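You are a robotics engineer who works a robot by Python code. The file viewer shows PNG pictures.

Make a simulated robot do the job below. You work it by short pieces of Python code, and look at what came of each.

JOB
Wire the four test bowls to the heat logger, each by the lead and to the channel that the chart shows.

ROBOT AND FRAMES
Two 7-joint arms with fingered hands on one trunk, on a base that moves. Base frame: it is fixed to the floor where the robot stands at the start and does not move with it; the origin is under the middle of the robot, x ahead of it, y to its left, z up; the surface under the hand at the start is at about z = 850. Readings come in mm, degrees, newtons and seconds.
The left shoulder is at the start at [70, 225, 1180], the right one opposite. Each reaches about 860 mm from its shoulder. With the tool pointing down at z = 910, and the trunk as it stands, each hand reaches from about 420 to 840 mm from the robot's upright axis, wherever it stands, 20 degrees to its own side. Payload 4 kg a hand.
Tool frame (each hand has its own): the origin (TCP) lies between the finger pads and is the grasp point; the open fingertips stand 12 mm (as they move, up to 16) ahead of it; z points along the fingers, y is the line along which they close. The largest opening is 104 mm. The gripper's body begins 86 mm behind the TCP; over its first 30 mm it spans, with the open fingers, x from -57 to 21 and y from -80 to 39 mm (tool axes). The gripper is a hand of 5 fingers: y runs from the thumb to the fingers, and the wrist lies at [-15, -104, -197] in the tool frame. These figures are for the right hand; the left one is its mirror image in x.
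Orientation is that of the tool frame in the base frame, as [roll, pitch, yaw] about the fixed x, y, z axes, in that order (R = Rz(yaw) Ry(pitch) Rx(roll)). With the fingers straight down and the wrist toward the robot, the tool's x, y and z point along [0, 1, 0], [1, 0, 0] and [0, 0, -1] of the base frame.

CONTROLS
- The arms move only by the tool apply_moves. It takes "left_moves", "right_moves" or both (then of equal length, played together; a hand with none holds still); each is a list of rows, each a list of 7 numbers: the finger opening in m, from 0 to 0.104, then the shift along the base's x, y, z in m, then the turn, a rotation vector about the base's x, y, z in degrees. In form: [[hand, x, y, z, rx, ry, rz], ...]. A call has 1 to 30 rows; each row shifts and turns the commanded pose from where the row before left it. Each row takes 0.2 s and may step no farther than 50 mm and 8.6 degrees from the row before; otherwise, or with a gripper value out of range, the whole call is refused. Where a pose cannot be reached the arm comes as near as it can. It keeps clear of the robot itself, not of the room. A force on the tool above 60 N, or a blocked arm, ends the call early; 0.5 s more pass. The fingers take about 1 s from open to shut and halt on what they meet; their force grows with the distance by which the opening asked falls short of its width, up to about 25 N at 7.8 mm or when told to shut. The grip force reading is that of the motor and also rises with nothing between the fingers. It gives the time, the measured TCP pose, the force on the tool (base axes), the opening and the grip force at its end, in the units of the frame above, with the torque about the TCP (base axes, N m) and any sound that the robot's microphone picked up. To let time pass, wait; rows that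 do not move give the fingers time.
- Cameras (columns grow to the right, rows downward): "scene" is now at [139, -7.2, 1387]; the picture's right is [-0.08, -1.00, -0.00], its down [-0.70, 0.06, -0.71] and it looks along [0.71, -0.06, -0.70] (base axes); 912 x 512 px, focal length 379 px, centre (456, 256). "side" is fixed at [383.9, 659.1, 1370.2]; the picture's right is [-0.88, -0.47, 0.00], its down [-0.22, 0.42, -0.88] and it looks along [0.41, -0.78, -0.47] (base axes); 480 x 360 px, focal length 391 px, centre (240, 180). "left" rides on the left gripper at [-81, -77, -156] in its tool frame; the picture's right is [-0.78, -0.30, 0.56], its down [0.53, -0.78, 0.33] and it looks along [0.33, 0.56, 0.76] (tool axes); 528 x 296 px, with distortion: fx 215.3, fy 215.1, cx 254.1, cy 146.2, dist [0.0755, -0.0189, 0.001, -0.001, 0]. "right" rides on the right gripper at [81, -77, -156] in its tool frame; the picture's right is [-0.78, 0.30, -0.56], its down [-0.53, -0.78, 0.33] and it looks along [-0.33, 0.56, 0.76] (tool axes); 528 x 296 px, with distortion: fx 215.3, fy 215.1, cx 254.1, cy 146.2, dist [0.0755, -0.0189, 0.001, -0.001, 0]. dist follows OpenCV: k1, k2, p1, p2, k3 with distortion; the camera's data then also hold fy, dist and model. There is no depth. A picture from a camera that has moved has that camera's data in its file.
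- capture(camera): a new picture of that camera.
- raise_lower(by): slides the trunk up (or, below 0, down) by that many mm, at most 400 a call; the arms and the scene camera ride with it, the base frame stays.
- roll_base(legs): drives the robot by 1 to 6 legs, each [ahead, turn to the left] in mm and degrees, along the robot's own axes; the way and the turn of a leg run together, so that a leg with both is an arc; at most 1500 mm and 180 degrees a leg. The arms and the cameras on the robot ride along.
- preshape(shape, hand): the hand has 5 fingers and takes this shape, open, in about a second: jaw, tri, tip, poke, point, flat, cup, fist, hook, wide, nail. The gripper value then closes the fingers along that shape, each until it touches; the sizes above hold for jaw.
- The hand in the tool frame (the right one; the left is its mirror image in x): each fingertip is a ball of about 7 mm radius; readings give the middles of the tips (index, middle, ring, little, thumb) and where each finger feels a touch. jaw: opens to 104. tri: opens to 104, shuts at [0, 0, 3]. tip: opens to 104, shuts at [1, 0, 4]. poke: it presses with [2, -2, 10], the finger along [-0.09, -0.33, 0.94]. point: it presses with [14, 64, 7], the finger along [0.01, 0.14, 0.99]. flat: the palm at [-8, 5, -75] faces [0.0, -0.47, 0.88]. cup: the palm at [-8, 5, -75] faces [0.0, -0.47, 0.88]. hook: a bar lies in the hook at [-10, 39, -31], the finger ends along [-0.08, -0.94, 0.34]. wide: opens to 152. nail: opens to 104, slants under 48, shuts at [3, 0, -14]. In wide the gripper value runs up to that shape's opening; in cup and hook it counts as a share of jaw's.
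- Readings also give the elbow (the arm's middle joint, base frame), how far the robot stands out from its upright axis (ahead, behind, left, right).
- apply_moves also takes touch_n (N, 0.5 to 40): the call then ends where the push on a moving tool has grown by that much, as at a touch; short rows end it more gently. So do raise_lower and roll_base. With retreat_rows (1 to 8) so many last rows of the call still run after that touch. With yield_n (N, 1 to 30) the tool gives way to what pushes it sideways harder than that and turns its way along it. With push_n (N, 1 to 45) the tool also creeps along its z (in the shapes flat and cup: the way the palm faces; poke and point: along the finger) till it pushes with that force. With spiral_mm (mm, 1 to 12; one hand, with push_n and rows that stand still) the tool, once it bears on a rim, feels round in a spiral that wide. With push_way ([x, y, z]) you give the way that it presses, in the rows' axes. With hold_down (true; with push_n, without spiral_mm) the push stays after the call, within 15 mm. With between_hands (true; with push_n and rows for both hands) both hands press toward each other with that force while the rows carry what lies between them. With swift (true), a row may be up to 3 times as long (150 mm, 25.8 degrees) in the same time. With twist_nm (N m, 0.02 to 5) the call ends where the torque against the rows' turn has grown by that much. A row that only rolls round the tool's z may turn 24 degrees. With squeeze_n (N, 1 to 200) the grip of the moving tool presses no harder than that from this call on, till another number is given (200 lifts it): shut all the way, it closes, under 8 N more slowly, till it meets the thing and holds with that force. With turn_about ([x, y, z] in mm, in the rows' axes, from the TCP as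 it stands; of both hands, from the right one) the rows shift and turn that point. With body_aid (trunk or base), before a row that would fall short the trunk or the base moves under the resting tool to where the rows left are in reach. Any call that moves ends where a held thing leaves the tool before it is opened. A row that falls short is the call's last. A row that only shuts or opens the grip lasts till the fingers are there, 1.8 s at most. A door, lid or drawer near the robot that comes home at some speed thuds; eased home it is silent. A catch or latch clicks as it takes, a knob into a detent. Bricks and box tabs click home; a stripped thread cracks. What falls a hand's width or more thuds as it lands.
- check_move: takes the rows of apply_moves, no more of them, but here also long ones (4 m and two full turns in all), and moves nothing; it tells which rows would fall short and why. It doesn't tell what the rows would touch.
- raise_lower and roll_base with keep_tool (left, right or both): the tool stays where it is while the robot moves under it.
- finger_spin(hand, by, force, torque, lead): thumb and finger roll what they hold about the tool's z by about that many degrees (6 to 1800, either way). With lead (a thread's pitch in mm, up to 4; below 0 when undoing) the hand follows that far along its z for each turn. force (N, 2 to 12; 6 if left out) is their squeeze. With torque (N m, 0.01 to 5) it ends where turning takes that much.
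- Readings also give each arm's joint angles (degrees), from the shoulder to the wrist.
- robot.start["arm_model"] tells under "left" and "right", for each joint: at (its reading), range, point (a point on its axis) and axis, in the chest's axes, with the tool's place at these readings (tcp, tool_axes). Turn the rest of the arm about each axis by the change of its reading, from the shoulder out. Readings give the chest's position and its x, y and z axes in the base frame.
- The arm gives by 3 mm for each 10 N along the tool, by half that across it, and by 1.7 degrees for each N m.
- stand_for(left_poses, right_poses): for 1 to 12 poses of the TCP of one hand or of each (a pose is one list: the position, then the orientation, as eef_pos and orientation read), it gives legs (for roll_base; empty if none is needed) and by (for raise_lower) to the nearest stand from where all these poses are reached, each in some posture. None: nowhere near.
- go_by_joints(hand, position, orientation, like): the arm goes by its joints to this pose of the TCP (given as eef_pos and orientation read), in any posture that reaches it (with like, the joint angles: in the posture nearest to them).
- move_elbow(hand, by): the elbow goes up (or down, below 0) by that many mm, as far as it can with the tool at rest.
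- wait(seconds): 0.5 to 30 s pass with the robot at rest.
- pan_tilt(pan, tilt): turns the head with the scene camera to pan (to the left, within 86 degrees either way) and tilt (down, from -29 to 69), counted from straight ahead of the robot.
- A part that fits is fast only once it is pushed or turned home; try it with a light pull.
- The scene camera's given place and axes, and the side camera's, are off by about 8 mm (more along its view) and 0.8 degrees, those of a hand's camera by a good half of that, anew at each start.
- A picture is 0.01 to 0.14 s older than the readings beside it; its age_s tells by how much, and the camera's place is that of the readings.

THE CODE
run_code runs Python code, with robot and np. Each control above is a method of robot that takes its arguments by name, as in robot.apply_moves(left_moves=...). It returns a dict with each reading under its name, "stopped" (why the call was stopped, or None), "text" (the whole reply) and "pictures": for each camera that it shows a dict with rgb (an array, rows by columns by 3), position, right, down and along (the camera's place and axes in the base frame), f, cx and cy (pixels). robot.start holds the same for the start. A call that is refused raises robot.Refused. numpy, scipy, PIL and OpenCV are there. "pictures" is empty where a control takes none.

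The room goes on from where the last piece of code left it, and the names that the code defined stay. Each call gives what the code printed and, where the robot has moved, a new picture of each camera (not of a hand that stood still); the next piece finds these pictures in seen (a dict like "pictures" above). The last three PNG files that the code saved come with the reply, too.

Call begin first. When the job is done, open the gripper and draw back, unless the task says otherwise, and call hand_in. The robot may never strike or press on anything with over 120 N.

Request:
begin()

```text
The code runs in /workdir/runs/start0.
time_s: 0.0
left_eef_pos: [488.0, 87.0, 1173.0]
left_orientation: [180.0, 0.0, 90.0]
left_ft_force: [-0.7, 0.5, 0.0]
left_moment: [0.01, 0.01, 0.02]
left_gripper_width: 103.6
left_grasp_force: 0.0
left_shape: jaw
left_fingertips: [[-5.7, 58.1, 2.6], [11.1, 59.2, 4.3], [28.2, 60.4, 0.5], [42.1, 56.7, -18.5], [-0.4, -58.9, 1.8]]
left_joint angles: [92.4, 27.5, -55.6, 112.9, 66.0, -115.2, 70.6]
left_elbow: [366.4, 364.1, 1201.8]
right_eef_pos: [497.1, -353.3, 1122.8]
right_orientation: [180.0, 0.0, 90.0]
right_ft_force: [0.2, 0.4, -0.1]
right_moment: [-0.02, 0.0, 0.02]
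right_gripper_width: 103.7
right_grasp_force: 0.0
right_shape: jaw
right_fingertips: [[5.8, 57.1, 3.0], [-11.2, 59.1, 3.9], [-27.7, 59.0, -0.8], [-42.8, 57.5, -19.3], [0.4, -58.8, 1.6]]
right_joint angles: [-9.0, 120.4, 16.8, 114.5, 97.8, -52.1, 38.4]
right_elbow: [115.0, -509.6, 1347.4]
trunk travel left (down, up): [-675.0, 265.0]
robot x, y, heading: [-2.8, -1.5, 0.2]
stands out: [574.0, 270.0, 438.0, 587.0]
chest position: [-0.0, -0.7, 1179.0]
chest axes: [[1.0, 0.0, -0.0002], [0.0, 1.0, 0.0001], [0.0002, -0.0001, 1.0]]
head pan, tilt: [-4.6, 44.7]
at 0 s; pictures: scene, right, left, side
```

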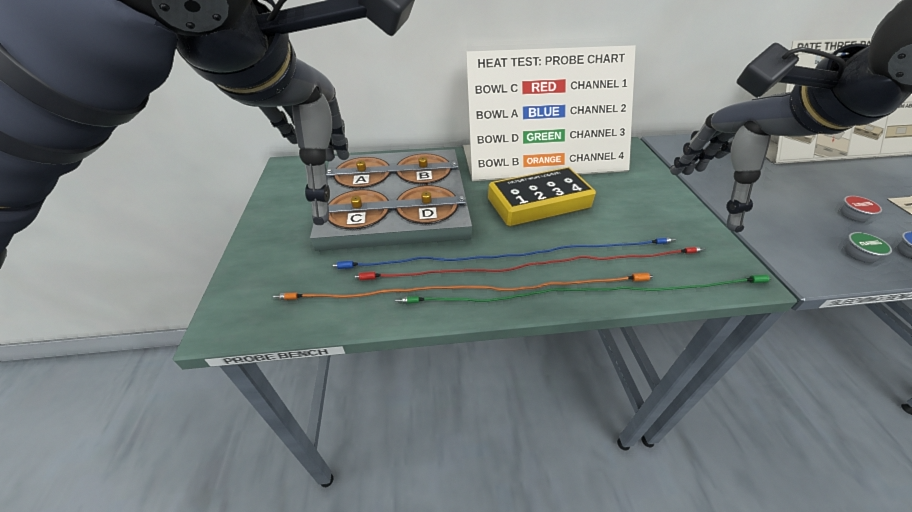

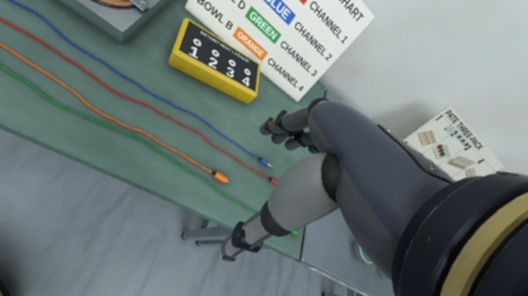

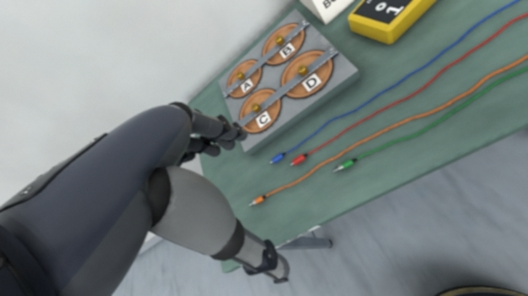

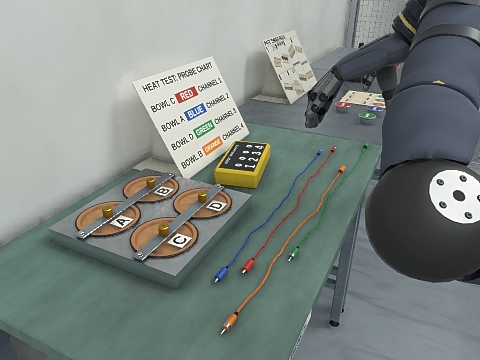

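```python
import cv2, json
from PIL import Image
P=robot.start['pictures']
for k,v in P.items():
    print(k,{kk:(vv if kk!='rgb' else vv.shape) for kk,vv in v.items()})
print([k for k in robot.start.keys()])
print(robot.start['arm_model'])
def crop(p,x0,y0,x1,y1,s,name):
    im=p['rgb'][y0:y1,x0:x1]
    im=cv2.resize(im,None,fx=s,fy=s,interpolation=cv2.INTER_CUBIC)
    Image.fromarray(im).save(name)
crop(P['scene'],250,130,530,320,4,'a.png')
crop(P['scene'],470,130,800,320,4,'b.png')
crop(P['side'],40,120,400,350,3,'c.png')
```

```text
scene {'position': array([ 139. ,   -7.2, 1387. ]), 'right': array([-7.980e-02, -9.968e-01, -1.000e-04]), 'down': array([-0.7009,  0.0561, -0.711 ]), 'along': array([ 0.7087, -0.0567, -0.7032]), 'f': 379.1, 'cx': 456.0, 'cy': 256.0, 'age_s': 0.037, 'rgb': (512, 912, 3)}
right {'position': array([ 420.7, -273. , 1278. ]), 'right': array([ 0.2968, -0.7761,  0.5564]), 'down': array([-0.7771, -0.5349, -0.3316]), 'along': array([ 0.555 , -0.334 , -0.7619]), 'f': 215.3, 'cx': 254.1, 'cy': 146.2, 'fy': 215.1, 'dist': array([ 0.0755, -0.0189,  0.001 , -0.001 ,  0.    ]), 'model': 'radial', 'age_s': 0.029, 'rgb': (296, 528, 3)}
left {'position': array([ 411. ,    4.4, 1329.5]), 'right': array([-0.2978, -0.7759, -0.556 ]), 'down': array([-0.7772,  0.5352, -0.3308]), 'along': array([ 0.5543,  0.3337, -0.7626]), 'f': 215.3, 'cx': 254.1, 'cy': 146.2, 'fy': 215.1, 'dist': array([ 0.0755, -0.0189,  0.001 , -0.001 ,  0.    ]), 'model': 'radial', 'age_s': 0.026, 'rgb': (296, 528, 3)}
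side {'position': array([ 383.9,  659.1, 1370.2]), 'right': array([-0.8838, -0.4678,  0.    ]), 'down': array([-0.2218,  0.4191, -0.8804]), 'along': array([ 0.4119, -0.7781, -0.4742]), 'f': 390.7, 'cx': 240.0, 'cy': 180.0, 'age_s': 0.049, 'rgb': (360, 480, 3)}
['stopped', 'text', 'time_s', 'left_eef_pos', 'left_orientation', 'left_ft_force', 'left_moment', 'left_gripper_width', 'left_grasp_force', 'left_shape', 'left_fingertips', 'left_joint angles', 'left_elbow', 'right_eef_pos', 'right_orientation', 'right_ft_force', 'right_moment', 'right_gripper_width', 'right_grasp_force', 'right_shape', 'right_fingertips', 'right_joint angles', 'right_elbow', 'trunk travel left (down, up)', 'robot x, y, heading', 'stands out', 'chest position', 'chest axes', 'head pan, tilt', 'pictures', 'arm_model']
{'left': {'at': [92.36, 27.49, -55.59, 112.89, 66.04, -115.17, 70.64], 'range': [[-66.0, 170.0], [-23.0, 147.0], [-147.0, 147.0], [2.0, 144.0], [-164.0, 164.0], [-115.0, 115.0], [-172.0, 172.0]], 'point': [[69.8, 155.1, 0.1], [69.8, 225.1, 0.1], [157.5, 270.8, 3.7], [369.4, 362.8, 23.7], [387.0, 280.9, 80.6], [383.7, 101.0, 190.3], [416.8, 101.0, 146.3]], 'axis': [[0.0, -1.0, 0.0001], [-0.0413, 0.0001, 0.9991], [-0.8863, -0.4616, -0.0366], [0.2947, -0.5013, -0.8135], [0.0157, 0.8538, -0.5204], [-0.7534, -0.3321, -0.5675], [-0.6016, -0.0001, 0.7988]], 'slides': [False, False, False, False, False, False, False], 'tcp': [488.1, 86.0, -7.0], 'tool_axes': [[-0.0006, 1.0, -0.0003], [1.0, 0.0006, -0.0002], [-0.0002, -0.0003, -1.0]]}, 'right': {'at': [-8.97, 120.4, 16.84, 114.48, 97.78, -52.13, 38.45], 'range': [[-66.0, 170.0], [-23.0, 147.0], [-147.0, 147.0], [2.0, 144.0], [-164.0, 164.0], [-115.0, 115.0], [-172.0, 172.0]], 'point': [[69.8, -154.9, 0.1], [69.8, -224.9, 0.1], [77.6, -310.3, 49.6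], [115.5, -506.6, 167.0], [210.7, -472.4, 165.2], [392.7, -368.9, 140.3], [425.8, -368.9, 96.4]], 'axis': [[0.0, -1.0, 0.0001], [-0.9878, 0.0, 0.1557], [0.0788, -0.8624, 0.5], [-0.1575, 0.4845, 0.8605], [0.8632, 0.4908, -0.1183], [0.4965, -0.7831, 0.3744], [0.6019, -0.0002, -0.7986]], 'slides': [False, False, False, False, False, False, False], 'tcp': [497.1, -353.9, -57.0], 'tool_axes': [[0.0, 1.0, -0.0002], [1.0, 0.0, 0.0001], [0.0001, -0.0002, -1.0]]}}
at 0 s; pictures: a.png, b.png, c.png
```

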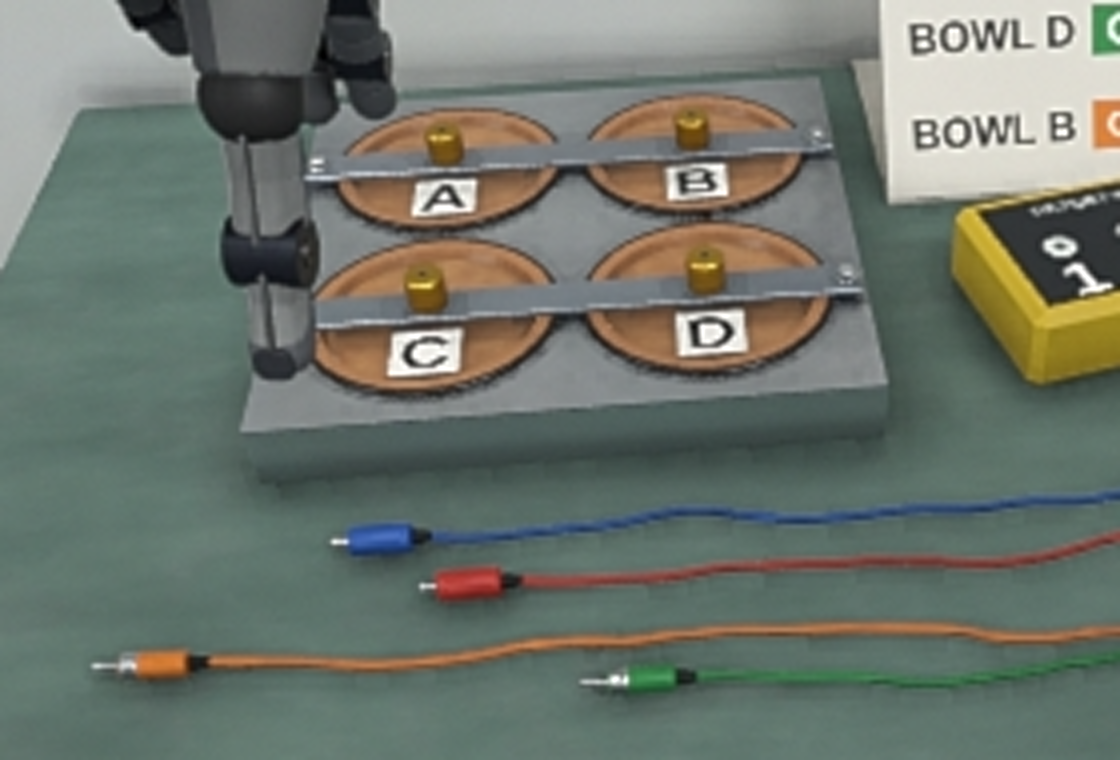

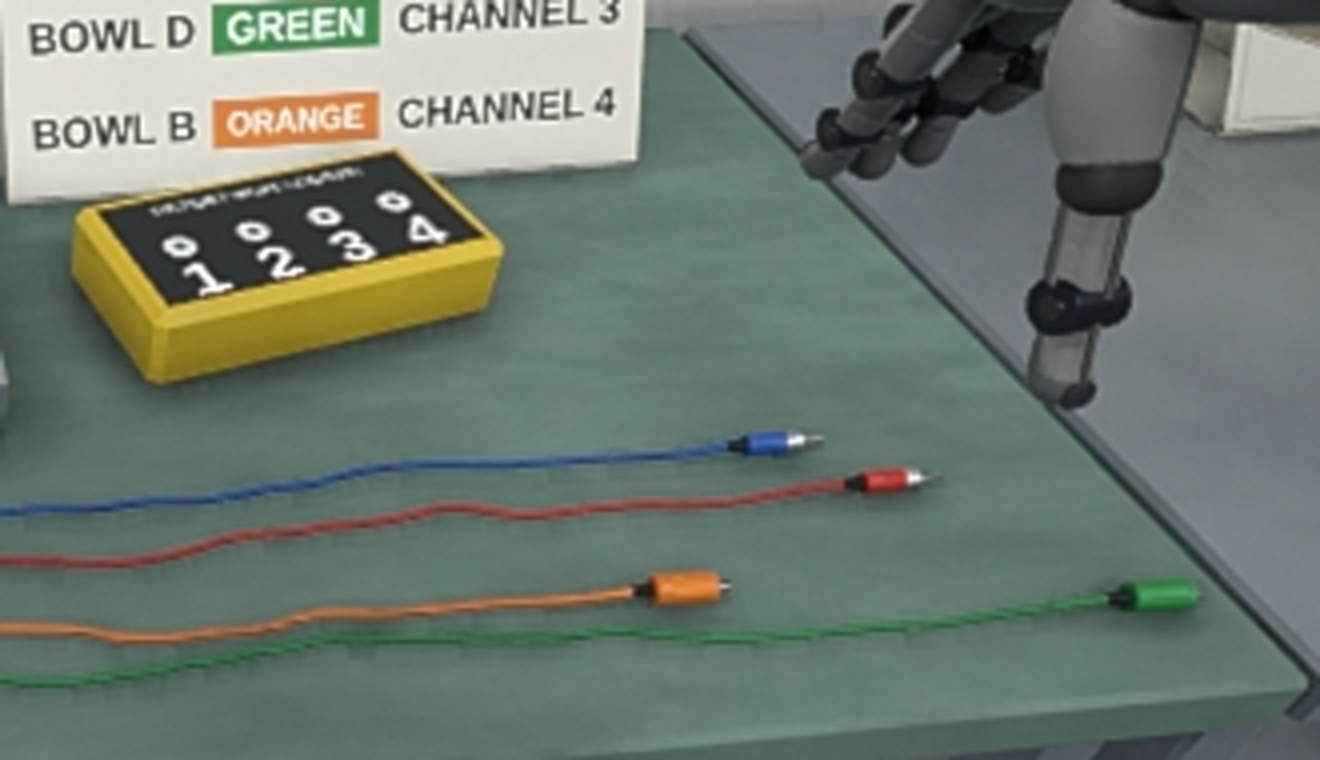

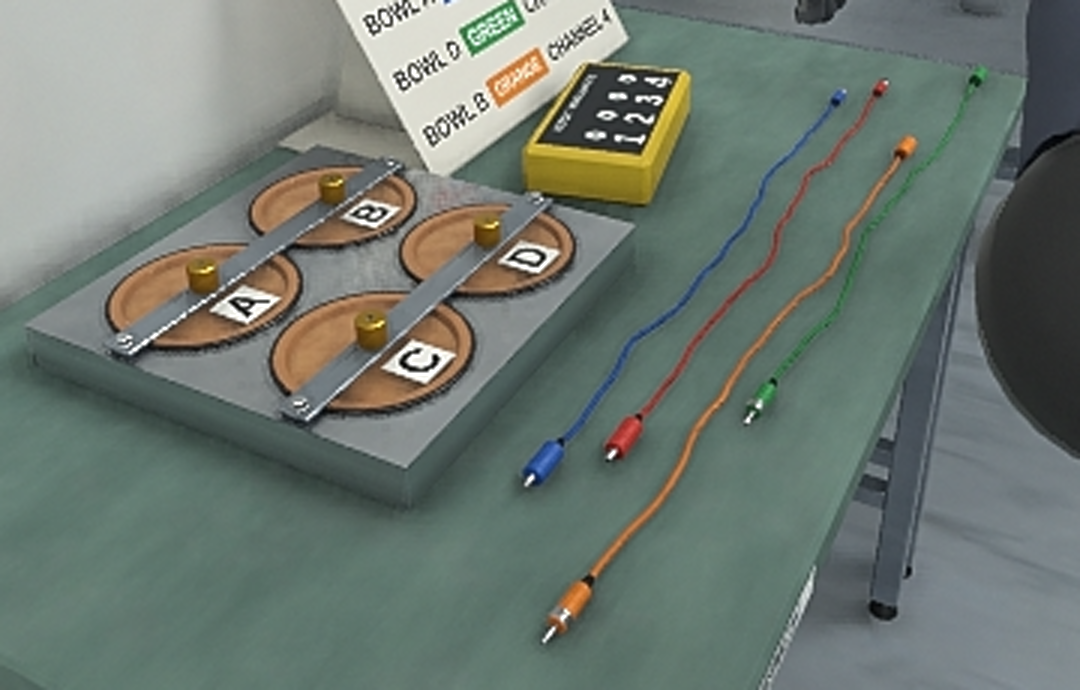

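```python
import time
from scipy.spatial.transform import Rotation as Rot
np.set_printoptions(precision=2,suppress=True,linewidth=160)
def ray(p,u,v):
    if 'dist' in p:
        K=np.array([[p['f'],0,p['cx']],[0,p['fy'],p['cy']],[0,0,1]])
        x,y=cv2.undistortPoints(np.array([[[u,v]]],float),K,np.array(p['dist'],float))[0,0]
    else:
        x,y=(u-p['cx'])/p['f'],(v-p['cy'])/p['f']
    d=p['along']+x*p['right']+y*p['down']
    return np.array(p['position'],float),d/np.linalg.norm(d)
def onz(p,u,v,z):
    o,d=ray(p,u,v); return o+d*(z-o[2])/d[2]
def proj(p,X):
    X=np.atleast_2d(np.array(X,float))-p['position']
    x=X@p['right']/(X@p['along']); y=X@p['down']/(X@p['along'])
    if 'dist' in p:
        k1,k2,p1,p2,k3=p['dist']; r2=x*x+y*y; f=1+k1*r2+k2*r2*r2+k3*r2**3
        xd=x*f+2*p1*x*y+p2*(r2+2*x*x); yd=y*f+p1*(r2+2*y*y)+2*p2*x*y
        return np.c_[p['f']*xd+p['cx'],p['fy']*yd+p['cy']]
    return np.c_[p['f']*x+p['cx'],p['f']*y+p['cy']]
def tri(obs):
    A=np.zeros((3,3));b=np.zeros(3);rs=[]
    for p,u,v in obs:
        o,d=ray(p,u,v);M=np.eye(3)-np.outer(d,d);A+=M;b+=M@o;rs.append((o,M))
    X=np.linalg.solve(A,b)
    return X,[round(float(np.linalg.norm(M@(X-o))),1) for o,M in rs]
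S=P['scene'];D=P['side']
def sa(x,y): return (S,250+x/4-.5+.125,130+y/4-.5+.125)
def sb(x,y): return (S,470+x/4-.5+.125,130+y/4-.5+.125)
def sc(x,y): return (D,40+x/3-.33,120+y/3-.33)
for n,a,b in [('A',sa(443,133),sc(202,268)),('B',sa(691,116),sc(332,180)),('C',sa(424,275),sc(371,321)),('D',sa(705,255),sc(487,223)),
  ('1',sb(179,246),sc(595,135)),('4',sb(394,202),sc(628,78)),('blueL',sa(380,540),sc(545,462)),('redL',sa(468,583),sc(624,437)),('orL',sa(160,663),sc(573,601)),('grL',sa(650,678),sc(764,398)),
  ('blueR',sb(768,443),sc(838,97)),('redR',sb(884,480),sc(880,88)),('orR',sb(685,589),sc(905,148)),('grR',sb(1165,595),sc(978,76))]:
    print(n,*tri([a,b]))
for n,u,v in [('tableFL',175,360),('tableFR',797,301),('tableBL',270,157),('chartBL',472,180),('chartBR',629,170)]:
    print(n,onz(S,u,v,850))
```

```text
A [974.26 158.87 904.57] [6.6, 6.6]
B [978.32   8.15 905.63] [5.6, 5.6]
C [825.15 154.06 905.24] [5.4, 5.4]
D [830.06   3.11 904.35] [3.8, 3.8]
1 [ 841.14 -196.32  891.72] [4.0, 4.0]
4 [ 874.85 -330.35  891.29] [3.7, 3.7]
blueL [680.   169.18 852.26] [6.3, 6.3]
redL [646.88 123.37 852.09] [5.7, 5.7]
orL [609.05 259.01 852.19] [6.5, 6.5]
grL [582.58  36.6  848.61] [4.3, 4.3]
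blueR [ 700.37 -491.47  844.61] [1.9, 1.9]
redR [ 667.39 -537.77  844.56] [1.3, 1.3]
orR [ 602.81 -403.07  844.6 ] [2.1, 2.1]
grR [ 581.18 -633.9   840.94] [0.2, 0.2]
tableFL [483.12 409.85 850.  ]
tableFR [ 516.5  -652.58  850.  ]
tableBL [1105.01  426.27  850.  ]
chartBL [ 949.14 -112.57  850.  ]
chartBR [ 962.69 -526.72  850.  ]
at 0 s; pictures: none, as the robot has not moved
```

```python
def show(r,h):
    print(h,'pos',r[h+'_eef_pos'],'ori',r[h+'_orientation'],'F',r[h+'_ft_force'],'M',r[h+'_moment'],'w',r[h+'_gripper_width'],'gf',r[h+'_grasp_force'],'stop',r['stopped'])
for sh in ['tri','tip','nail']:
    r=robot.preshape(shape=sh,hand='right')
    print(sh,r['right_fingertips'],r['right_gripper_width'])
    for w in [0.04,0.024,0.012,0.0]:
        r=robot.apply_moves(right_moves=[[w,0,0,0,0,0,0]])
        print('  ',w,r['right_fingertips'],r['right_gripper_width'],r['right_grasp_force'])
    r=robot.apply_moves(right_moves=[[0.014,0,0,0,0,0,0]])
    crop(r['pictures']['right'],130,50,430,296,3,sh+'.png')
print(r['text'])
```

```text
tri [[8.1, 58.0, 3.2], [-9.4, 59.7, 4.3], [-25.6, -8.0, -49.9], [-35.8, -10.4, -55.2], [0.4, -58.8, 1.6]] 102.2
   0.04 [[7.9, 26.3, 3.4], [-8.9, 26.8, 2.9], [-24.9, -8.2, -55.3], [-36.4, -8.2, -62.1], [0.3, -27.4, 2.8]] 40.2 0.1
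   0.024 [[9.1, 18.1, 4.2], [-9.1, 19.0, 2.9], [-24.9, -8.2, -55.3], [-36.6, -8.6, -63.0], [-0.5, -18.0, 3.4]] 22.4 0.0
   0.012 [[8.9, 13.0, 4.0], [-9.1, 13.0, 4.6], [-24.9, -7.7, -55.9], [-36.1, -7.4, -62.3], [-0.1, -12.5, 3.2]] 12.2 0.0
   0.0 [[8.3, 3.4, 4.0], [-9.2, 3.2, 3.7], [-24.9, -7.7, -55.9], [-36.1, -7.4, -62.3], [-0.8, -5.2, 3.0]] 0.3 24.7
Traceback (most recent call last):
  File "code3", line 11, in <module>
    crop(r['pictures']['right'],130,50,430,296,3,sh+'.png')
         ~~~~~~~~~~~~~^^^^^^^^^
KeyError: 'right'
at 7 s; pictures: scene, right, side
```

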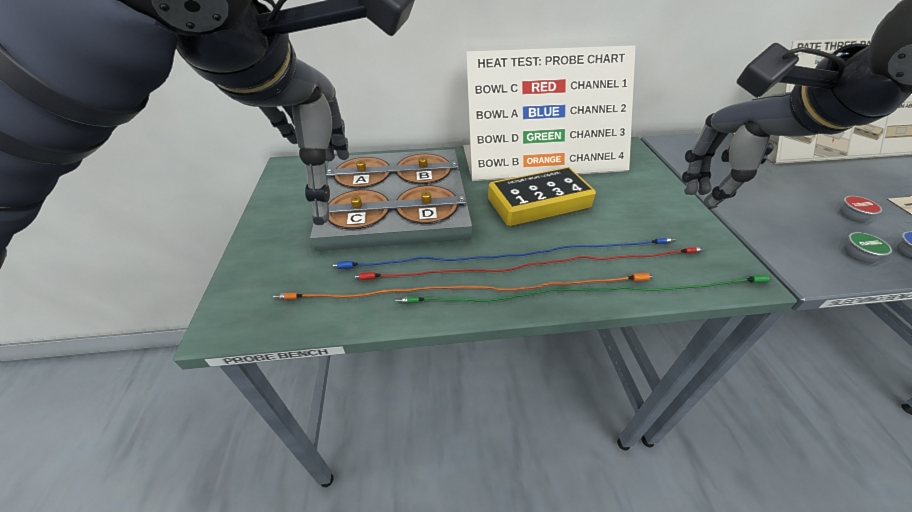

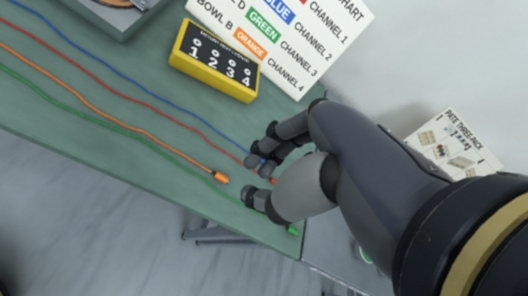

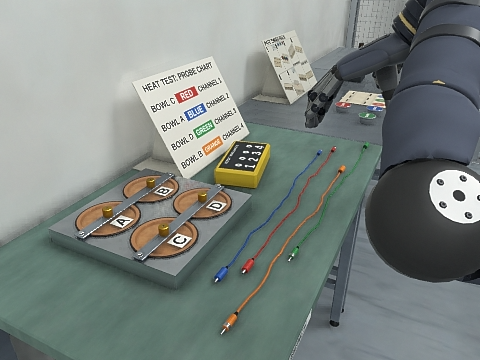

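```python
def cap(c): return robot.capture(camera=c)['pictures'][c]
for sh in ['tip','nail']:
    r=robot.preshape(shape=sh,hand='right')
    print(sh,r['right_fingertips'],r['right_gripper_width'])
    for w in [0.04,0.024,0.012,0.004]:
        r=robot.apply_moves(right_moves=[[w,0,0,0,0,0,0]])
        print('  ',w,r['right_fingertips'],r['right_gripper_width'],r['right_grasp_force'])
    r=robot.apply_moves(right_moves=[[0.014,0,0,0,0,0,0]])
    crop(cap('right'),130,50,430,296,3,sh+'.png')
print(r['text'])
print(robot.capture(camera='right').keys())
```

```text
tip [[1.0, 57.0, 3.0], [-9.7, -5.1, -42.6], [-25.5, -7.6, -55.0], [-36.1, -7.4, -62.3], [0.5, -59.0, 2.3]] 97.7
   0.04 [[-0.5, 25.6, 3.9], [-9.0, -3.3, -47.0], [-25.5, -7.6, -55.0], [-35.9, -7.8, -61.1], [0.5, -30.8, 3.6]] 41.4 0.1
   0.024 [[0.5, 19.2, 3.5], [-9.0, -3.3, -47.0], [-25.5, -7.6, -55.0], [-35.7, -7.9, -62.5], [0.5, -19.6, 3.3]] 21.5 0.1
   0.012 [[1.0, 13.8, 4.3], [-9.0, -3.3, -47.0], [-25.5, -7.6, -55.0], [-37.5, -8.1, -60.4], [-0.6, -14.2, 3.2]] 12.8 0.0
   0.004 [[4.1, 5.3, 3.4], [-9.0, -4.5, -50.6], [-24.8, -6.4, -57.7], [-36.2, -7.6, -64.4], [0.4, -5.9, 0.8]] 5.1 0.1
nail [[-0.1, 57.9, 2.9], [-8.7, -3.7, -46.7], [-24.3, -7.6, -54.6], [-36.3, -7.9, -62.5], [-0.4, -59.2, 2.1]] 96.3
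   0.04 [[2.7, 23.7, -14.9], [-8.8, -4.6, -47.9], [-25.2, -6.2, -55.6], [-36.2, -7.6, -62.9], [1.0, -26.0, -16.0]] 38.9 0.0
   0.024 [[2.7, 18.2, -14.0], [-9.2, -3.8, -47.7], [-24.8, -7.3, -55.1], [-35.6, -7.7, -61.7], [2.3, -19.9, -15.2]] 24.5 0.1
   0.012 [[3.3, 12.2, -14.5], [-9.3, -4.1, -48.0], [-25.4, -7.3, -56.1], [-35.6, -7.7, -61.7], [2.2, -13.6, -14.8]] 12.2 0.1
   0.004 [[3.3, 9.9, -13.8], [-9.1, -3.8, -46.9], [-24.6, -7.3, -54.9], [-35.6, -7.7, -61.7], [2.9, -9.5, -16.2]] 4.7 0.0
time_s: 20.8
left_eef_pos: [487.9, 87.0, 1173.0]
left_orientation: [180.0, 0.0, 90.0]
left_ft_force: [-0.3, -0.6, -0.2]
left_mean force: [0.15, -0.06, -0.06]
left_moment: [-0.01, 0.02, 0.01]
left_gripper_width: 103.6
left_grasp_force: 0.0
left_shape: jaw
left_fingertips: [[-5.7, 58.1, 2.6], [11.1, 59.2, 4.3], [28.2, 60.4, 0.5], [42.1, 56.7, -18.5], [-0.4, -58.9, 1.8]]
left_joint angles: [92.4, 27.5, -55.6, 112.9, 66.0, -115.2, 70.6]
left_elbow: [366.4, 364.1, 1201.8]
right_eef_pos: [497.1, -353.3, 1122.8]
right_orientation: [180.0, 0.0, 90.0]
right_ft_force: [0.2, 0.9, -0.2]
right_mean force: [0.24, -0.03, 0.18]
right_moment: [-0.02, 0.0, 0.01]
right_gripper_width: 13.5
right_grasp_force: 0.1
right_shape: nail
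right_fingertips: [[3.1, 13.5, -13.3], [-9.1, -3.8, -46.9], [-24.6, -7.3, -54.9], [-35.6, -7.7, -61.7], [2.1, -14.1, -15.5]]
right_joint angles: [-9.0, 120.4, 16.8, 114.5, 97.8, -52.1, 38.4]
right_elbow: [115.0, -509.6, 1347.4]
right joints allow a turn about the tool's z of: [140.0, -160.0]
trunk travel left (down, up): [-675.0, 265.0]
robot x, y, heading: [-2.8, -1.5, 0.2]
stands out: [565.0, 270.0, 438.0, 587.0]
chest position: [-0.0, -0.7, 1179.0]
chest axes: [[1.0, 0.0, -0.0001], [0.0, 1.0, 0.0001], [0.0001, -0.0001, 1.0]]
head pan, tilt: [-4.6, 44.7]
dict_keys(['stopped', 'text', 'taken', 'pictures'])
at 21 s; pictures: scene, side, tip.png, nail.png
```

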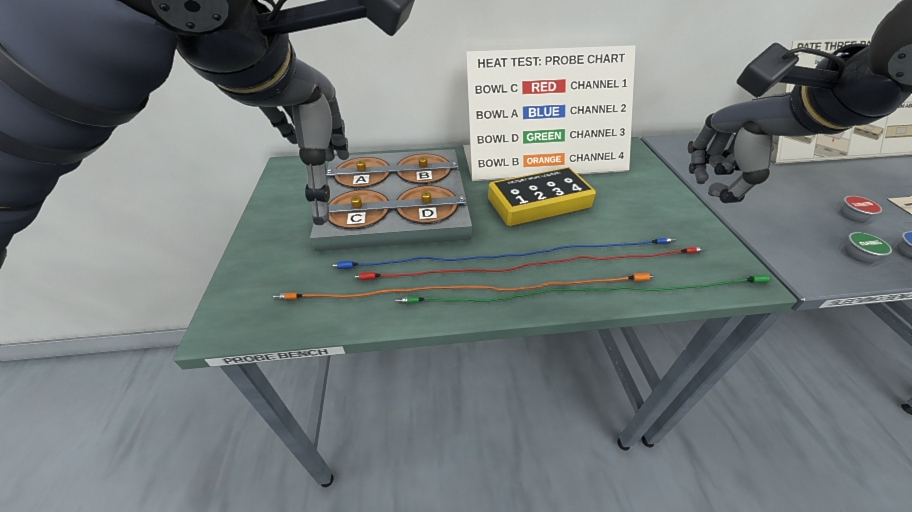

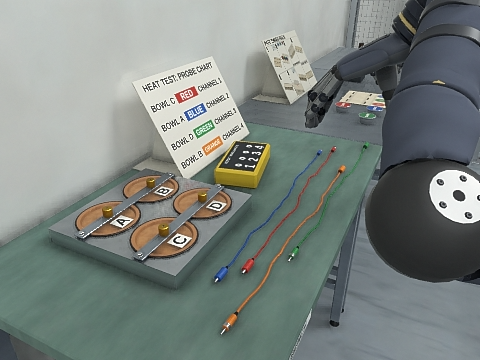

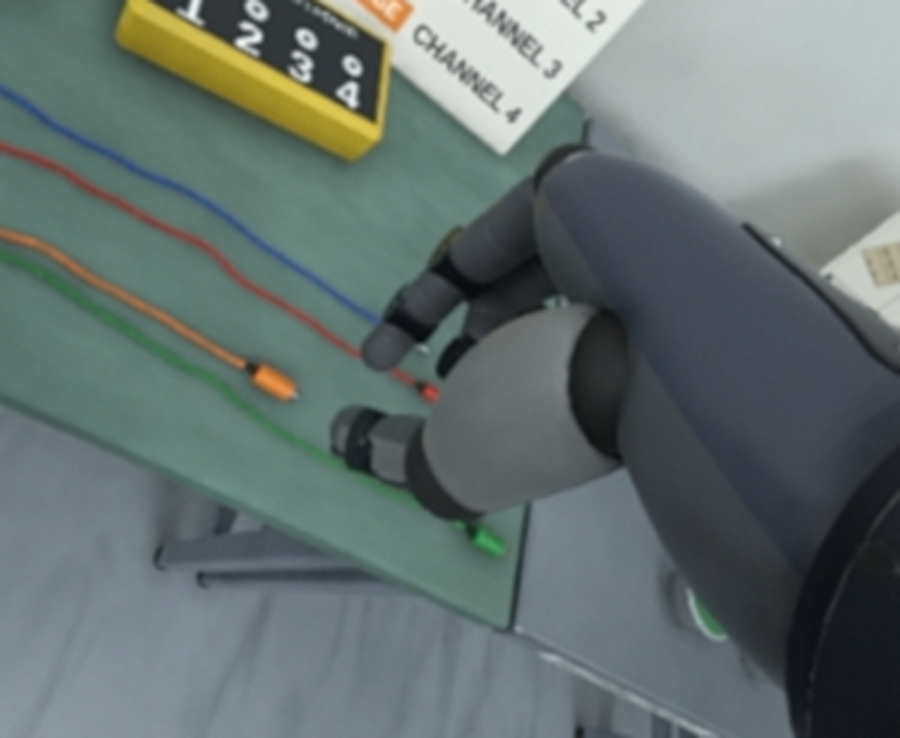

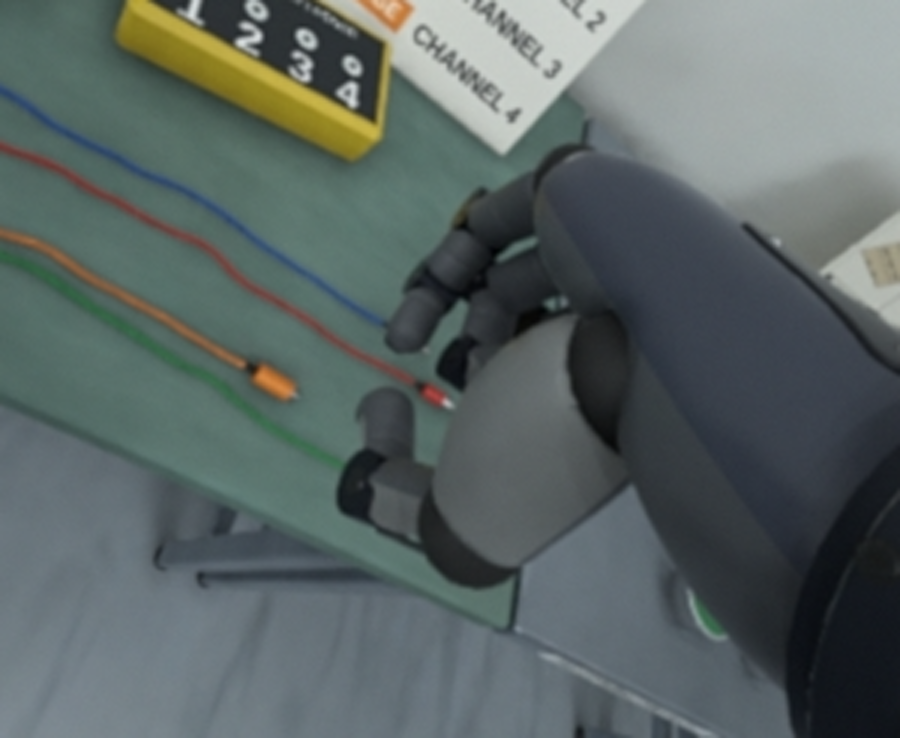

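```python
LAST={}
def upd(r):
    LAST.clear(); LAST.update({k:v for k,v in r.items() if k!='pictures'}); return r
upd(r)
def Rof(o): return Rot.from_euler('xyz',o,degrees=True).as_matrix()
def Eof(R): return Rot.from_matrix(R).as_euler('xyz',degrees=True)
def pose(h): return np.array(LAST[h+'_eef_pos'],float),Rof(LAST[h+'_orientation'])
W={'left':0.104,'right':0.014}
def rows_to(h,p1,R1=None,w=None,step=35,astep=7,p0=None,R0=None):
    pp,RR=pose(h)
    if p0 is None: p0=pp
    if R0 is None: R0=RR
    if R1 is None: R1=R0
    if w is None: w=W[h]
    dp=np.array(p1,float)-p0; rv=Rot.from_matrix(R1@R0.T).as_rotvec(degrees=True)
    n=int(max(1,np.ceil(np.linalg.norm(dp)/step),np.ceil(np.linalg.norm(rv)/astep)))
    return [[float(w)]+list(map(float,dp/n/1000))+list(map(float,rv/n))]*n
def am(h,rows,**kw):
    r=None
    for i in range(0,len(rows),30):
        r=upd(robot.apply_moves(**{h+'_moves':rows[i:i+30]},**kw)); W[h]=rows[i:i+30][-1][0]
        if r['stopped']: print('STOP',r['stopped']); break
    return r
def chk(h,rows):
    return robot.check_move(**{h+'_moves':rows})
def go(h,p1,R1=None,w=None,step=35,astep=7,quiet=False,**kw):
    r=am(h,rows_to(h,p1,R1,w,step,astep),**kw)
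    p,R=pose(h)
    e=np.linalg.norm(p-p1); ea=0 if R1 is None else np.degrees(Rot.from_matrix(R1@R.T).magnitude())
    if not quiet or e>3 or ea>2: print(h,'at',p,'err %.1f mm %.1f deg'%(e,ea),'F',r[h+'_ft_force'],'w',r[h+'_gripper_width'],'J',r[h+'_joint angles'])
    return r
def Rz(a): return Rot.from_euler('z',a,degrees=True).as_matrix()
def Ry(a): return Rot.from_euler('y',a,degrees=True).as_matrix()
def Rx(a): return Rot.from_euler('x',a,degrees=True).as_matrix()
RD=Rof([180,0,90])
r=upd(robot.pan_tilt(pan=0,tilt=69))
print(chk('right',rows_to('right',[600,-400,950],RD))['text'])
```

```text
every row is in reach
right fingertips at the last pose, as now bent (base frame): [[614.0, -398.0, 963.0], [596.0, -410.0, 997.0], [593.0, -426.0, 1005.0], [592.0, -437.0, 1012.0], [585.0, -399.0, 965.0]]
at 22 s; pictures: scene, side
```

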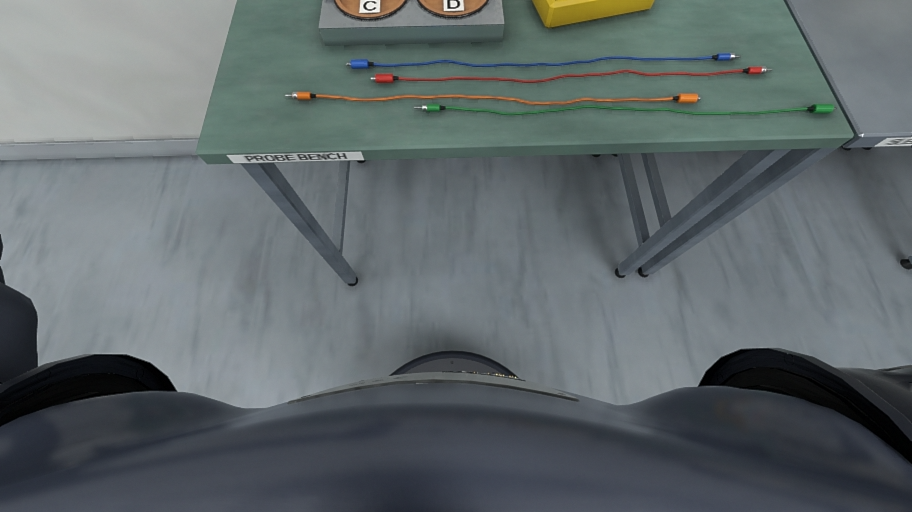

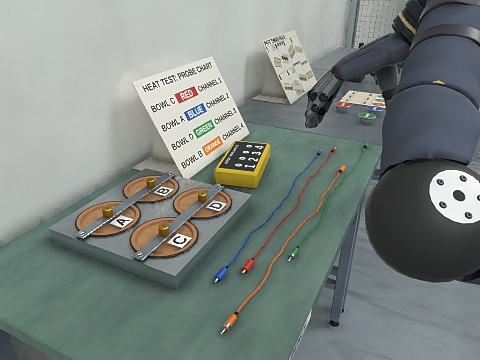

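```python
r=upd(robot.pan_tilt(pan=-10,tilt=48))
r=upd(robot.preshape(shape='tip',hand='right')); W['right']=0.03
SH=[]
def shot(c,tag=''):
    p=cap(c); p['cam']=c; p['tag']=tag
    if c in('left','right'): p['tp'],p['tR']=pose(c)
    p['last']=dict(LAST)
    SH.append(p); return p
def save(p,name,s=2,box=None):
    im=p['rgb']
    if box is not None:
        x0,y0,x1,y1=[int(v) for v in box]; im=im[max(0,y0):y1,max(0,x0):x1]
    Image.fromarray(cv2.resize(im,None,fx=s,fy=s,interpolation=cv2.INTER_CUBIC)).save(name)
go('right',[640,-500,1000],RD)
go('right',[650,-520,910],RD)
p=shot('right'); save(p,'a.png',3)
```

```text
right at [ 639.6 -503.8 1001.2] err 4.0 mm 0.0 deg F [0.0, -0.3, 0.0] w 31.5 J [-55.6, 123.1, 34.3, 68.5, 118.4, -37.2, -1.9]
right at [ 652.6 -518.8  911.6] err 3.3 mm 0.0 deg F [-0.3, 0.1, -0.2] w 32.4 J [-66.7, 129.9, 24.2, 60.6, 145.5, -24.3, -21.0]
at 28 s; pictures: scene, right, side, a.png
```

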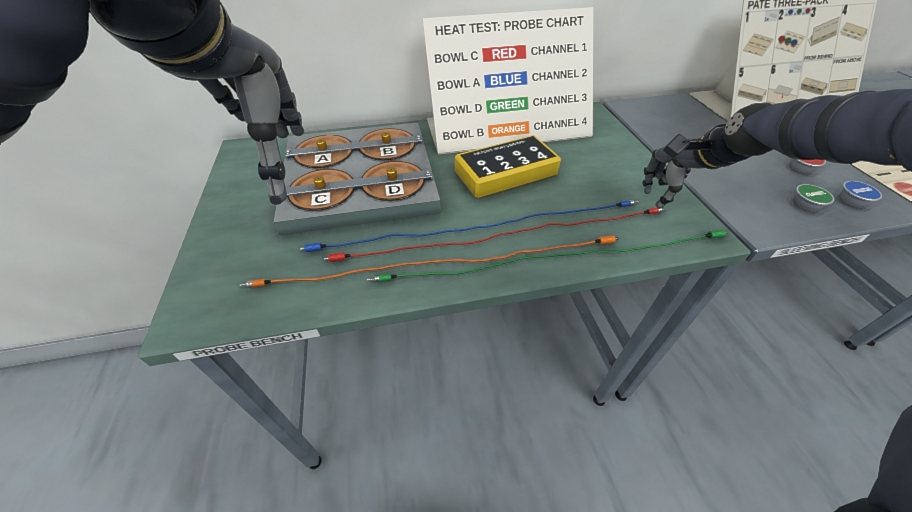

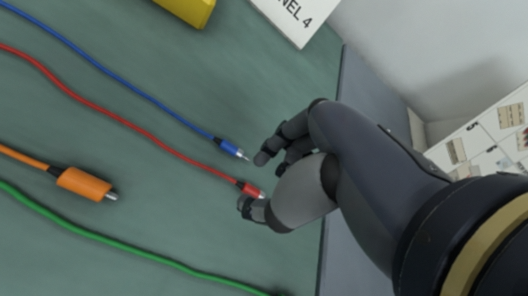

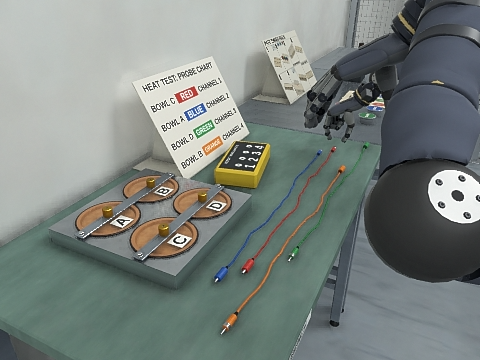

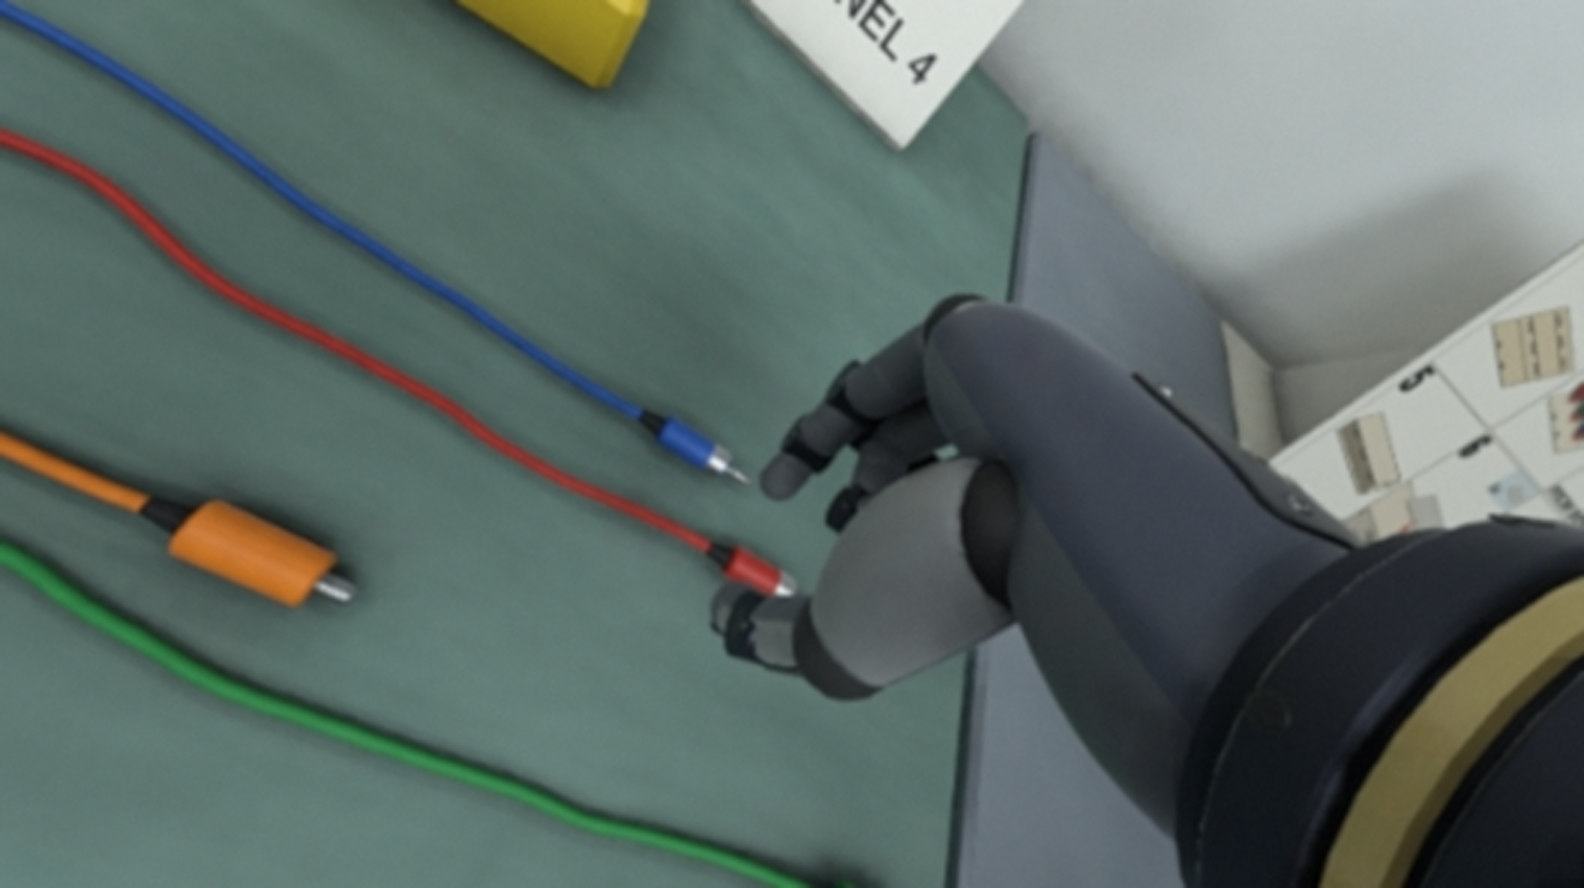

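```python
from scipy.optimize import least_squares
AM=robot.start['arm_model']
def fk(h,q,all=False):
    m=AM[h]; R=np.eye(3); t=np.zeros(3); pts=[]
    for i in range(7):
        a=np.array(m['axis'][i]); a=a/np.linalg.norm(a); p=np.array(m['point'][i])
        pts.append(R@p+t)
        Ri=Rot.from_rotvec(a*np.radians(q[i]-m['at'][i])).as_matrix()
        t=R@(p-Ri@p)+t; R=R@Ri
    P_=R@np.array(m['tcp'])+t; RR=R@np.array(m['tool_axes']).T
    return (P_,RR,np.array(pts)) if all else (P_,RR)
def chest(): return np.array(LAST['chest position'],float),np.array(LAST['chest axes'],float).T
c,C=chest(); p_,R_=fk('right',LAST['right_joint angles']); print(c+C@p_,Eof(C@R_),LAST['right_eef_pos'],c)
def ik(h,p,R,q0=None,ch=None,n=12,wq=0.02,seed=0):
    c,C=ch if ch is not None else chest()
    pl=C.T@(np.array(p,float)-c); Rl=C.T@R
    rg=np.array(AM[h]['range']); mid=rg.mean(1); half=(rg[:,1]-rg[:,0])/2
    def f(q):
        a,b=fk(h,q)
        return np.r_[a-pl,Rot.from_matrix(b@Rl.T).as_rotvec(degrees=True)*4,((q-mid)/half)**3*0.5]
    out=[]; rs=np.random.RandomState(seed)
    starts=[np.clip(q0,rg[:,0]+1,rg[:,1]-1)] if q0 is not None else [mid+half*rs.uniform(-.7,.7,7) for _ in range(n)]
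    for s in starts:
        o=least_squares(f,s,bounds=(rg[:,0],rg[:,1]),max_nfev=60)
        e=np.linalg.norm(o.fun[:6]); mg=np.min(half-np.abs(o.x-mid))
        el=c+C@fk(h,o.x,True)[2][3]
        if not any(np.abs(o.x-x[2]).max()<10 for x in out): out.append((round(e,1),round(mg),o.x.round(0),el.round(0)))
    out.sort(key=lambda x:(x[0]>1,-x[1] if x[0]<=1 else x[0]))
    return out
t=time.time()
for o in ik('right',[650,-350,1000],RD): print(o)
for o in ik('left',[650,200,1000],RD): print(o)
print(time.time()-t)
```

```text
[ 651.   -520.16  910.79] [-179.95    0.06   90.03] [652.6, -518.8, 911.6] [   0.6   -0.5 1181.4]
(np.float64(0.0), 37, array([ 62.,  50., -43.,  86.,  54., -78.,  23.]), array([ 274., -469., 1089.]))
(np.float64(0.0), 29, array([ 53.,  41., -25.,  86.,  44., -86.,  16.]), array([ 285., -435., 1043.]))
(np.float64(0.0), 25, array([  90.,   58.,  -88.,   86., -109.,   60., -147.]), array([ 263., -494., 1184.]))
(np.float64(0.0), 23, array([  82.,   57.,  -75.,   86., -113.,   65., -149.]), array([ 265., -492., 1159.]))
(np.float64(0.0), 17, array([ 48.,  21.,   2.,  86.,  20., -98.,  -3.]), array([ 314., -342.,  991.]))
(np.float64(0.0), 16, array([ 58.,  -7.,  35.,  86., -18., -99., -35.]), array([ 357., -194., 1019.]))
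(np.float64(0.0), 14, array([  53.,   -0.,   25.,   86.,   -7., -101.,  -26.]), array([ 346., -233.,  999.]))
(np.float64(0.0), 12, array([ -54.,  133.,   35.,   86.,  -85.,   35., -143.]), array([ 270., -457., 1307.]))
(np.float64(0.0), 10, array([121., -13., 135.,  86.,  94.,  43., 103.]), array([ 355., -164., 1338.]))
(np.float64(0.0), 6, array([ 67., -17.,  53.,  86., 146.,  92., 132.]), array([ 370., -143., 1069.]))
(np.float64(56.7), 0, array([ 122.,   44., -147.,   70.,  -43.,   34.,  172.]), array([ 286., -449., 1295.]))
(np.float64(0.0), 43, array([  87.,   43.,  -83.,   91., -121.,   71., -128.]), array([ 326.,  433., 1169.]))
(np.float64(0.0), 31, array([ 68.,  37., -55.,  91.,  47., -84.,  42.]), array([ 329.,  410., 1091.]))
(np.float64(0.0), 23, array([ 58.,  29., -37.,  91.,  35., -92.,  33.]), array([ 330.,  372., 1039.]))
(np.float64(0.0), 13, array([  48.,    6.,   -8.,   91.,    7., -102.,    8.]), array([329., 256., 978.]))
(np.float64(0.0), 2, array([ -61.,  145.,   49.,   91., -101.,   45., -116.]), array([ 321.,  400., 1306.]))
(np.float64(0.0), 1, array([ 52., -22.,  23.,  91., 154.,  97., 158.]), array([ 325.,  108., 1006.]))
(np.float64(25.1), 0, array([126., -23., 147.,  86.,  86.,  37., 119.]), array([ 329.,  106., 1349.]))
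(np.float64(25.1), 0, array([126., -23., 147.,  86., -94., -37., -61.]), array([ 329.,  106., 1349.]))
(np.float64(94.0), 0, array([ 120.,   31., -147.,   73.,  -31.,   29.,  172.]), array([ 329.,  385., 1311.]))
7.879038095474243
at 28 s; pictures: none, as the robot has not moved
```

```python
DN=np.array([0,0,-1.])
def hv(deg): return np.array([np.cos(np.radians(deg)),np.sin(np.radians(deg)),0])
def Rpick(h,edeg,a):
    e=hv(edeg); a=np.radians(a); s=1 if h=='right' else -1
    x=s*(np.cos(a)*e-np.sin(a)*DN); z=np.sin(a)*e+np.cos(a)*DN
    return np.c_[x,np.cross(z,x),z]
def Rins(h,udeg,a):
    u=hv(udeg); a=np.radians(a); s=1 if h=='right' else -1
    x=s*(np.cos(a)*DN-np.sin(a)*u); z=np.sin(a)*DN+np.cos(a)*u
    return np.c_[x,np.cross(z,x),z]
def stand(x,y,hd,z=1180): return (np.array([x,y,z],float),Rz(hd))
q0=np.array([62,50,-43,86,54,-78,23.])
for ch in [stand(150,0,0),stand(150,0,0,1230)]:
  print('stand',ch[0])
  for n,p,R in [('blueL',[680,169,857],Rpick('right',90,40)),('orL',[609,259,857],Rpick('right',90,40)),('grL',[583,37,857],Rpick('right',90,40))]+[('ch2 u%d'%u,[852,-241,915],Rins('right',u,40)) for u in(-40,-15,15)]+[('B u%d'%u,[978,8,925],Rins('right',u,40)) for u in(-30,0)]:
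    print(n,ik('right',p,R,q0,ch)[0])
```

```text
stand [ 150.    0. 1180.]
blueL (np.float64(0.0), 32, array([ 48.,   9., -72.,  92.,  18., -55.,  94.]), array([ 468., -259.,  965.]))
orL (np.float64(0.0), 19, array([ 47.,  -4., -79.,  89.,   8., -63., 105.]), array([ 463., -185.,  959.]))
grL (np.float64(0.0), 21, array([ 24.,  29., -56., 123.,  15., -62.,  83.]), array([ 350., -371.,  914.]))
ch2 u-40 (np.float64(0.0), 52, array([ 51.,  39., -55.,  92.,  20., -52., -15.]), array([ 433., -420., 1020.]))
ch2 u-15 (np.float64(0.0), 57, array([ 52.,  47., -56.,  87.,  61., -34., -59.]), array([ 416., -454., 1044.]))
ch2 u15 (np.float64(0.0), 47, array([  58.,   44.,  -55.,   66.,  114.,  -53., -125.]), array([ 438., -441., 1057.]))
B u-30 (np.float64(0.0), 16, array([ 75.,  -7., -76.,  27.,  36., -30., -24.]), array([ 535., -164., 1103.]))
B u0 (np.float64(0.0), 10, array([  76.,   -7.,  -55.,   12.,   95.,  -36., -116.]), array([ 538., -170., 1111.]))
stand [ 150.    0. 1230.]
blueL (np.float64(0.0), 31, array([ 43.,   8., -72.,  86.,  13., -49.,  93.]), array([ 449., -253.,  994.]))
orL (np.float64(0.0), 19, array([ 39.,  -4., -77.,  84.,   2., -57., 101.]), array([ 430., -180.,  979.]))
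grL (np.float64(0.0), 27, array([ 18.,  28., -55., 117.,  11., -54.,  80.]), array([ 324., -366.,  950.]))
ch2 u-40 (np.float64(0.0), 56, array([ 45.,  37., -53.,  88.,  15., -47., -14.]), array([ 423., -409., 1045.]))
ch2 u-15 (np.float64(0.0), 61, array([ 49.,  45., -58.,  83.,  61., -28., -62.]), array([ 412., -446., 1077.]))
ch2 u15 (np.float64(0.0), 39, array([  56.,   42.,  -59.,   61.,  119.,  -50., -133.]), array([ 439., -432., 1095.]))
B u-30 (np.float64(1.8), 5, array([ 73., -16., -76.,   7.,  44., -19., -35.]), array([ 520., -116., 1144.]))
B u0 (np.float64(9.3), 5, array([  74.,   -8.,  -74.,    7.,  122.,  -31., -127.]), array([ 532., -159., 1144.]))
at 28 s; pictures: none, as the robot has not moved
```

```python
go('right',[600,-450,1080],RD)
o=ik('right',[560,-350,1100],RD,q0)[0]; print(o)
r=upd(robot.go_by_joints(hand='right',position=[560,-350,1100],orientation=[180,0,90],like=list(map(float,o[2]))))
show(r,'right'); print(r['right_joint angles'],r['right_elbow'])
r=upd(robot.preshape(shape='tip',hand='left')); W['left']=0.03
go('left',[560,250,1120],RD)
r=upd(robot.raise_lower(by=60))
r=upd(robot.roll_base(legs=[[180,0]]))
print(r['text'])
```

```text
right at [ 598.8 -450.7 1076.5] err 3.8 mm 0.1 deg F [-0.2, 0.2, 0.5] w 32.4 J [-28.9, 133.7, 7.3, 85.9, 130.0, -32.3, 3.9]
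(np.float64(0.0), 28, array([ 76.,  64., -51., 104.,  69., -87.,  33.]), array([ 225., -517., 1155.]))
right pos [559.1, -348.7, 1100.5] ori [-179.7, 0.2, 90.1] F [-0.5, -0.8, 1.1] M [0.0, 0.01, 0.0] w 32.4 gf 0.0 stop None
[72.7, 63.3, -46.6, 104.1, 67.4, -88.3, 32.0] [227.3, -512.6, 1147.6]
left at [ 557.5  252.8 1118.6] err 4.0 mm 0.0 deg F [-0.9, 0.3, 0.2] w 31.2 J [89.0, 54.8, -63.5, 107.8, 68.5, -90.8, 47.8]
time_s: 39.6
left_eef_pos: [735.9, 253.3, 1181.5]
left_orientation: [179.9, 0.0, 90.1]
left_ft_force: [0.1, -0.1, 0.0]
left_moment: [0.03, -0.02, 0.04]
left_gripper_width: 31.3
left_grasp_force: 0.1
left_shape: tip
left_fingertips: [[-0.5, 23.4, 3.9], [9.2, -5.4, -47.2], [24.9, -8.7, -55.8], [37.2, -7.6, -60.9], [-0.4, -23.1, 3.2]]
left_joint angles: [89.8, 54.9, -64.3, 107.8, 68.8, -90.7, 48.0]
left_elbow: [454.2, 486.9, 1247.2]
right_eef_pos: [738.3, -348.4, 1161.9]
right_orientation: [180.0, 0.2, 90.2]
right_ft_force: [-0.8, -0.3, 0.3]
right_moment: [0.0, -0.01, -0.01]
right_gripper_width: 32.4
right_grasp_force: 0.1
right_shape: tip
right_fingertips: [[0.4, 21.7, 4.7], [-9.1, -3.8, -46.9], [-24.6, -7.3, -54.9], [-37.0, -8.0, -61.8], [0.2, -22.5, 3.0]]
right_joint angles: [74.8, 63.6, -48.3, 103.7, 68.3, -88.1, 32.1]
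right_elbow: [409.9, -513.0, 1209.3]
trunk travel left (down, up): [-734.0, 206.0]
robot x, y, heading: [182.0, 2.0, -0.2]
stands out: [605.0, 270.0, 561.0, 591.0]
chest position: [180.2, 0.6, 1239.1]
chest axes: [[1.0, 0.0013, 0.0025], [-0.0013, 1.0, 0.0], [-0.0025, 0.0, 1.0]]
head pan, tilt: [-10.0, 48.1]
at 40 s; pictures: scene, right, left, side
```

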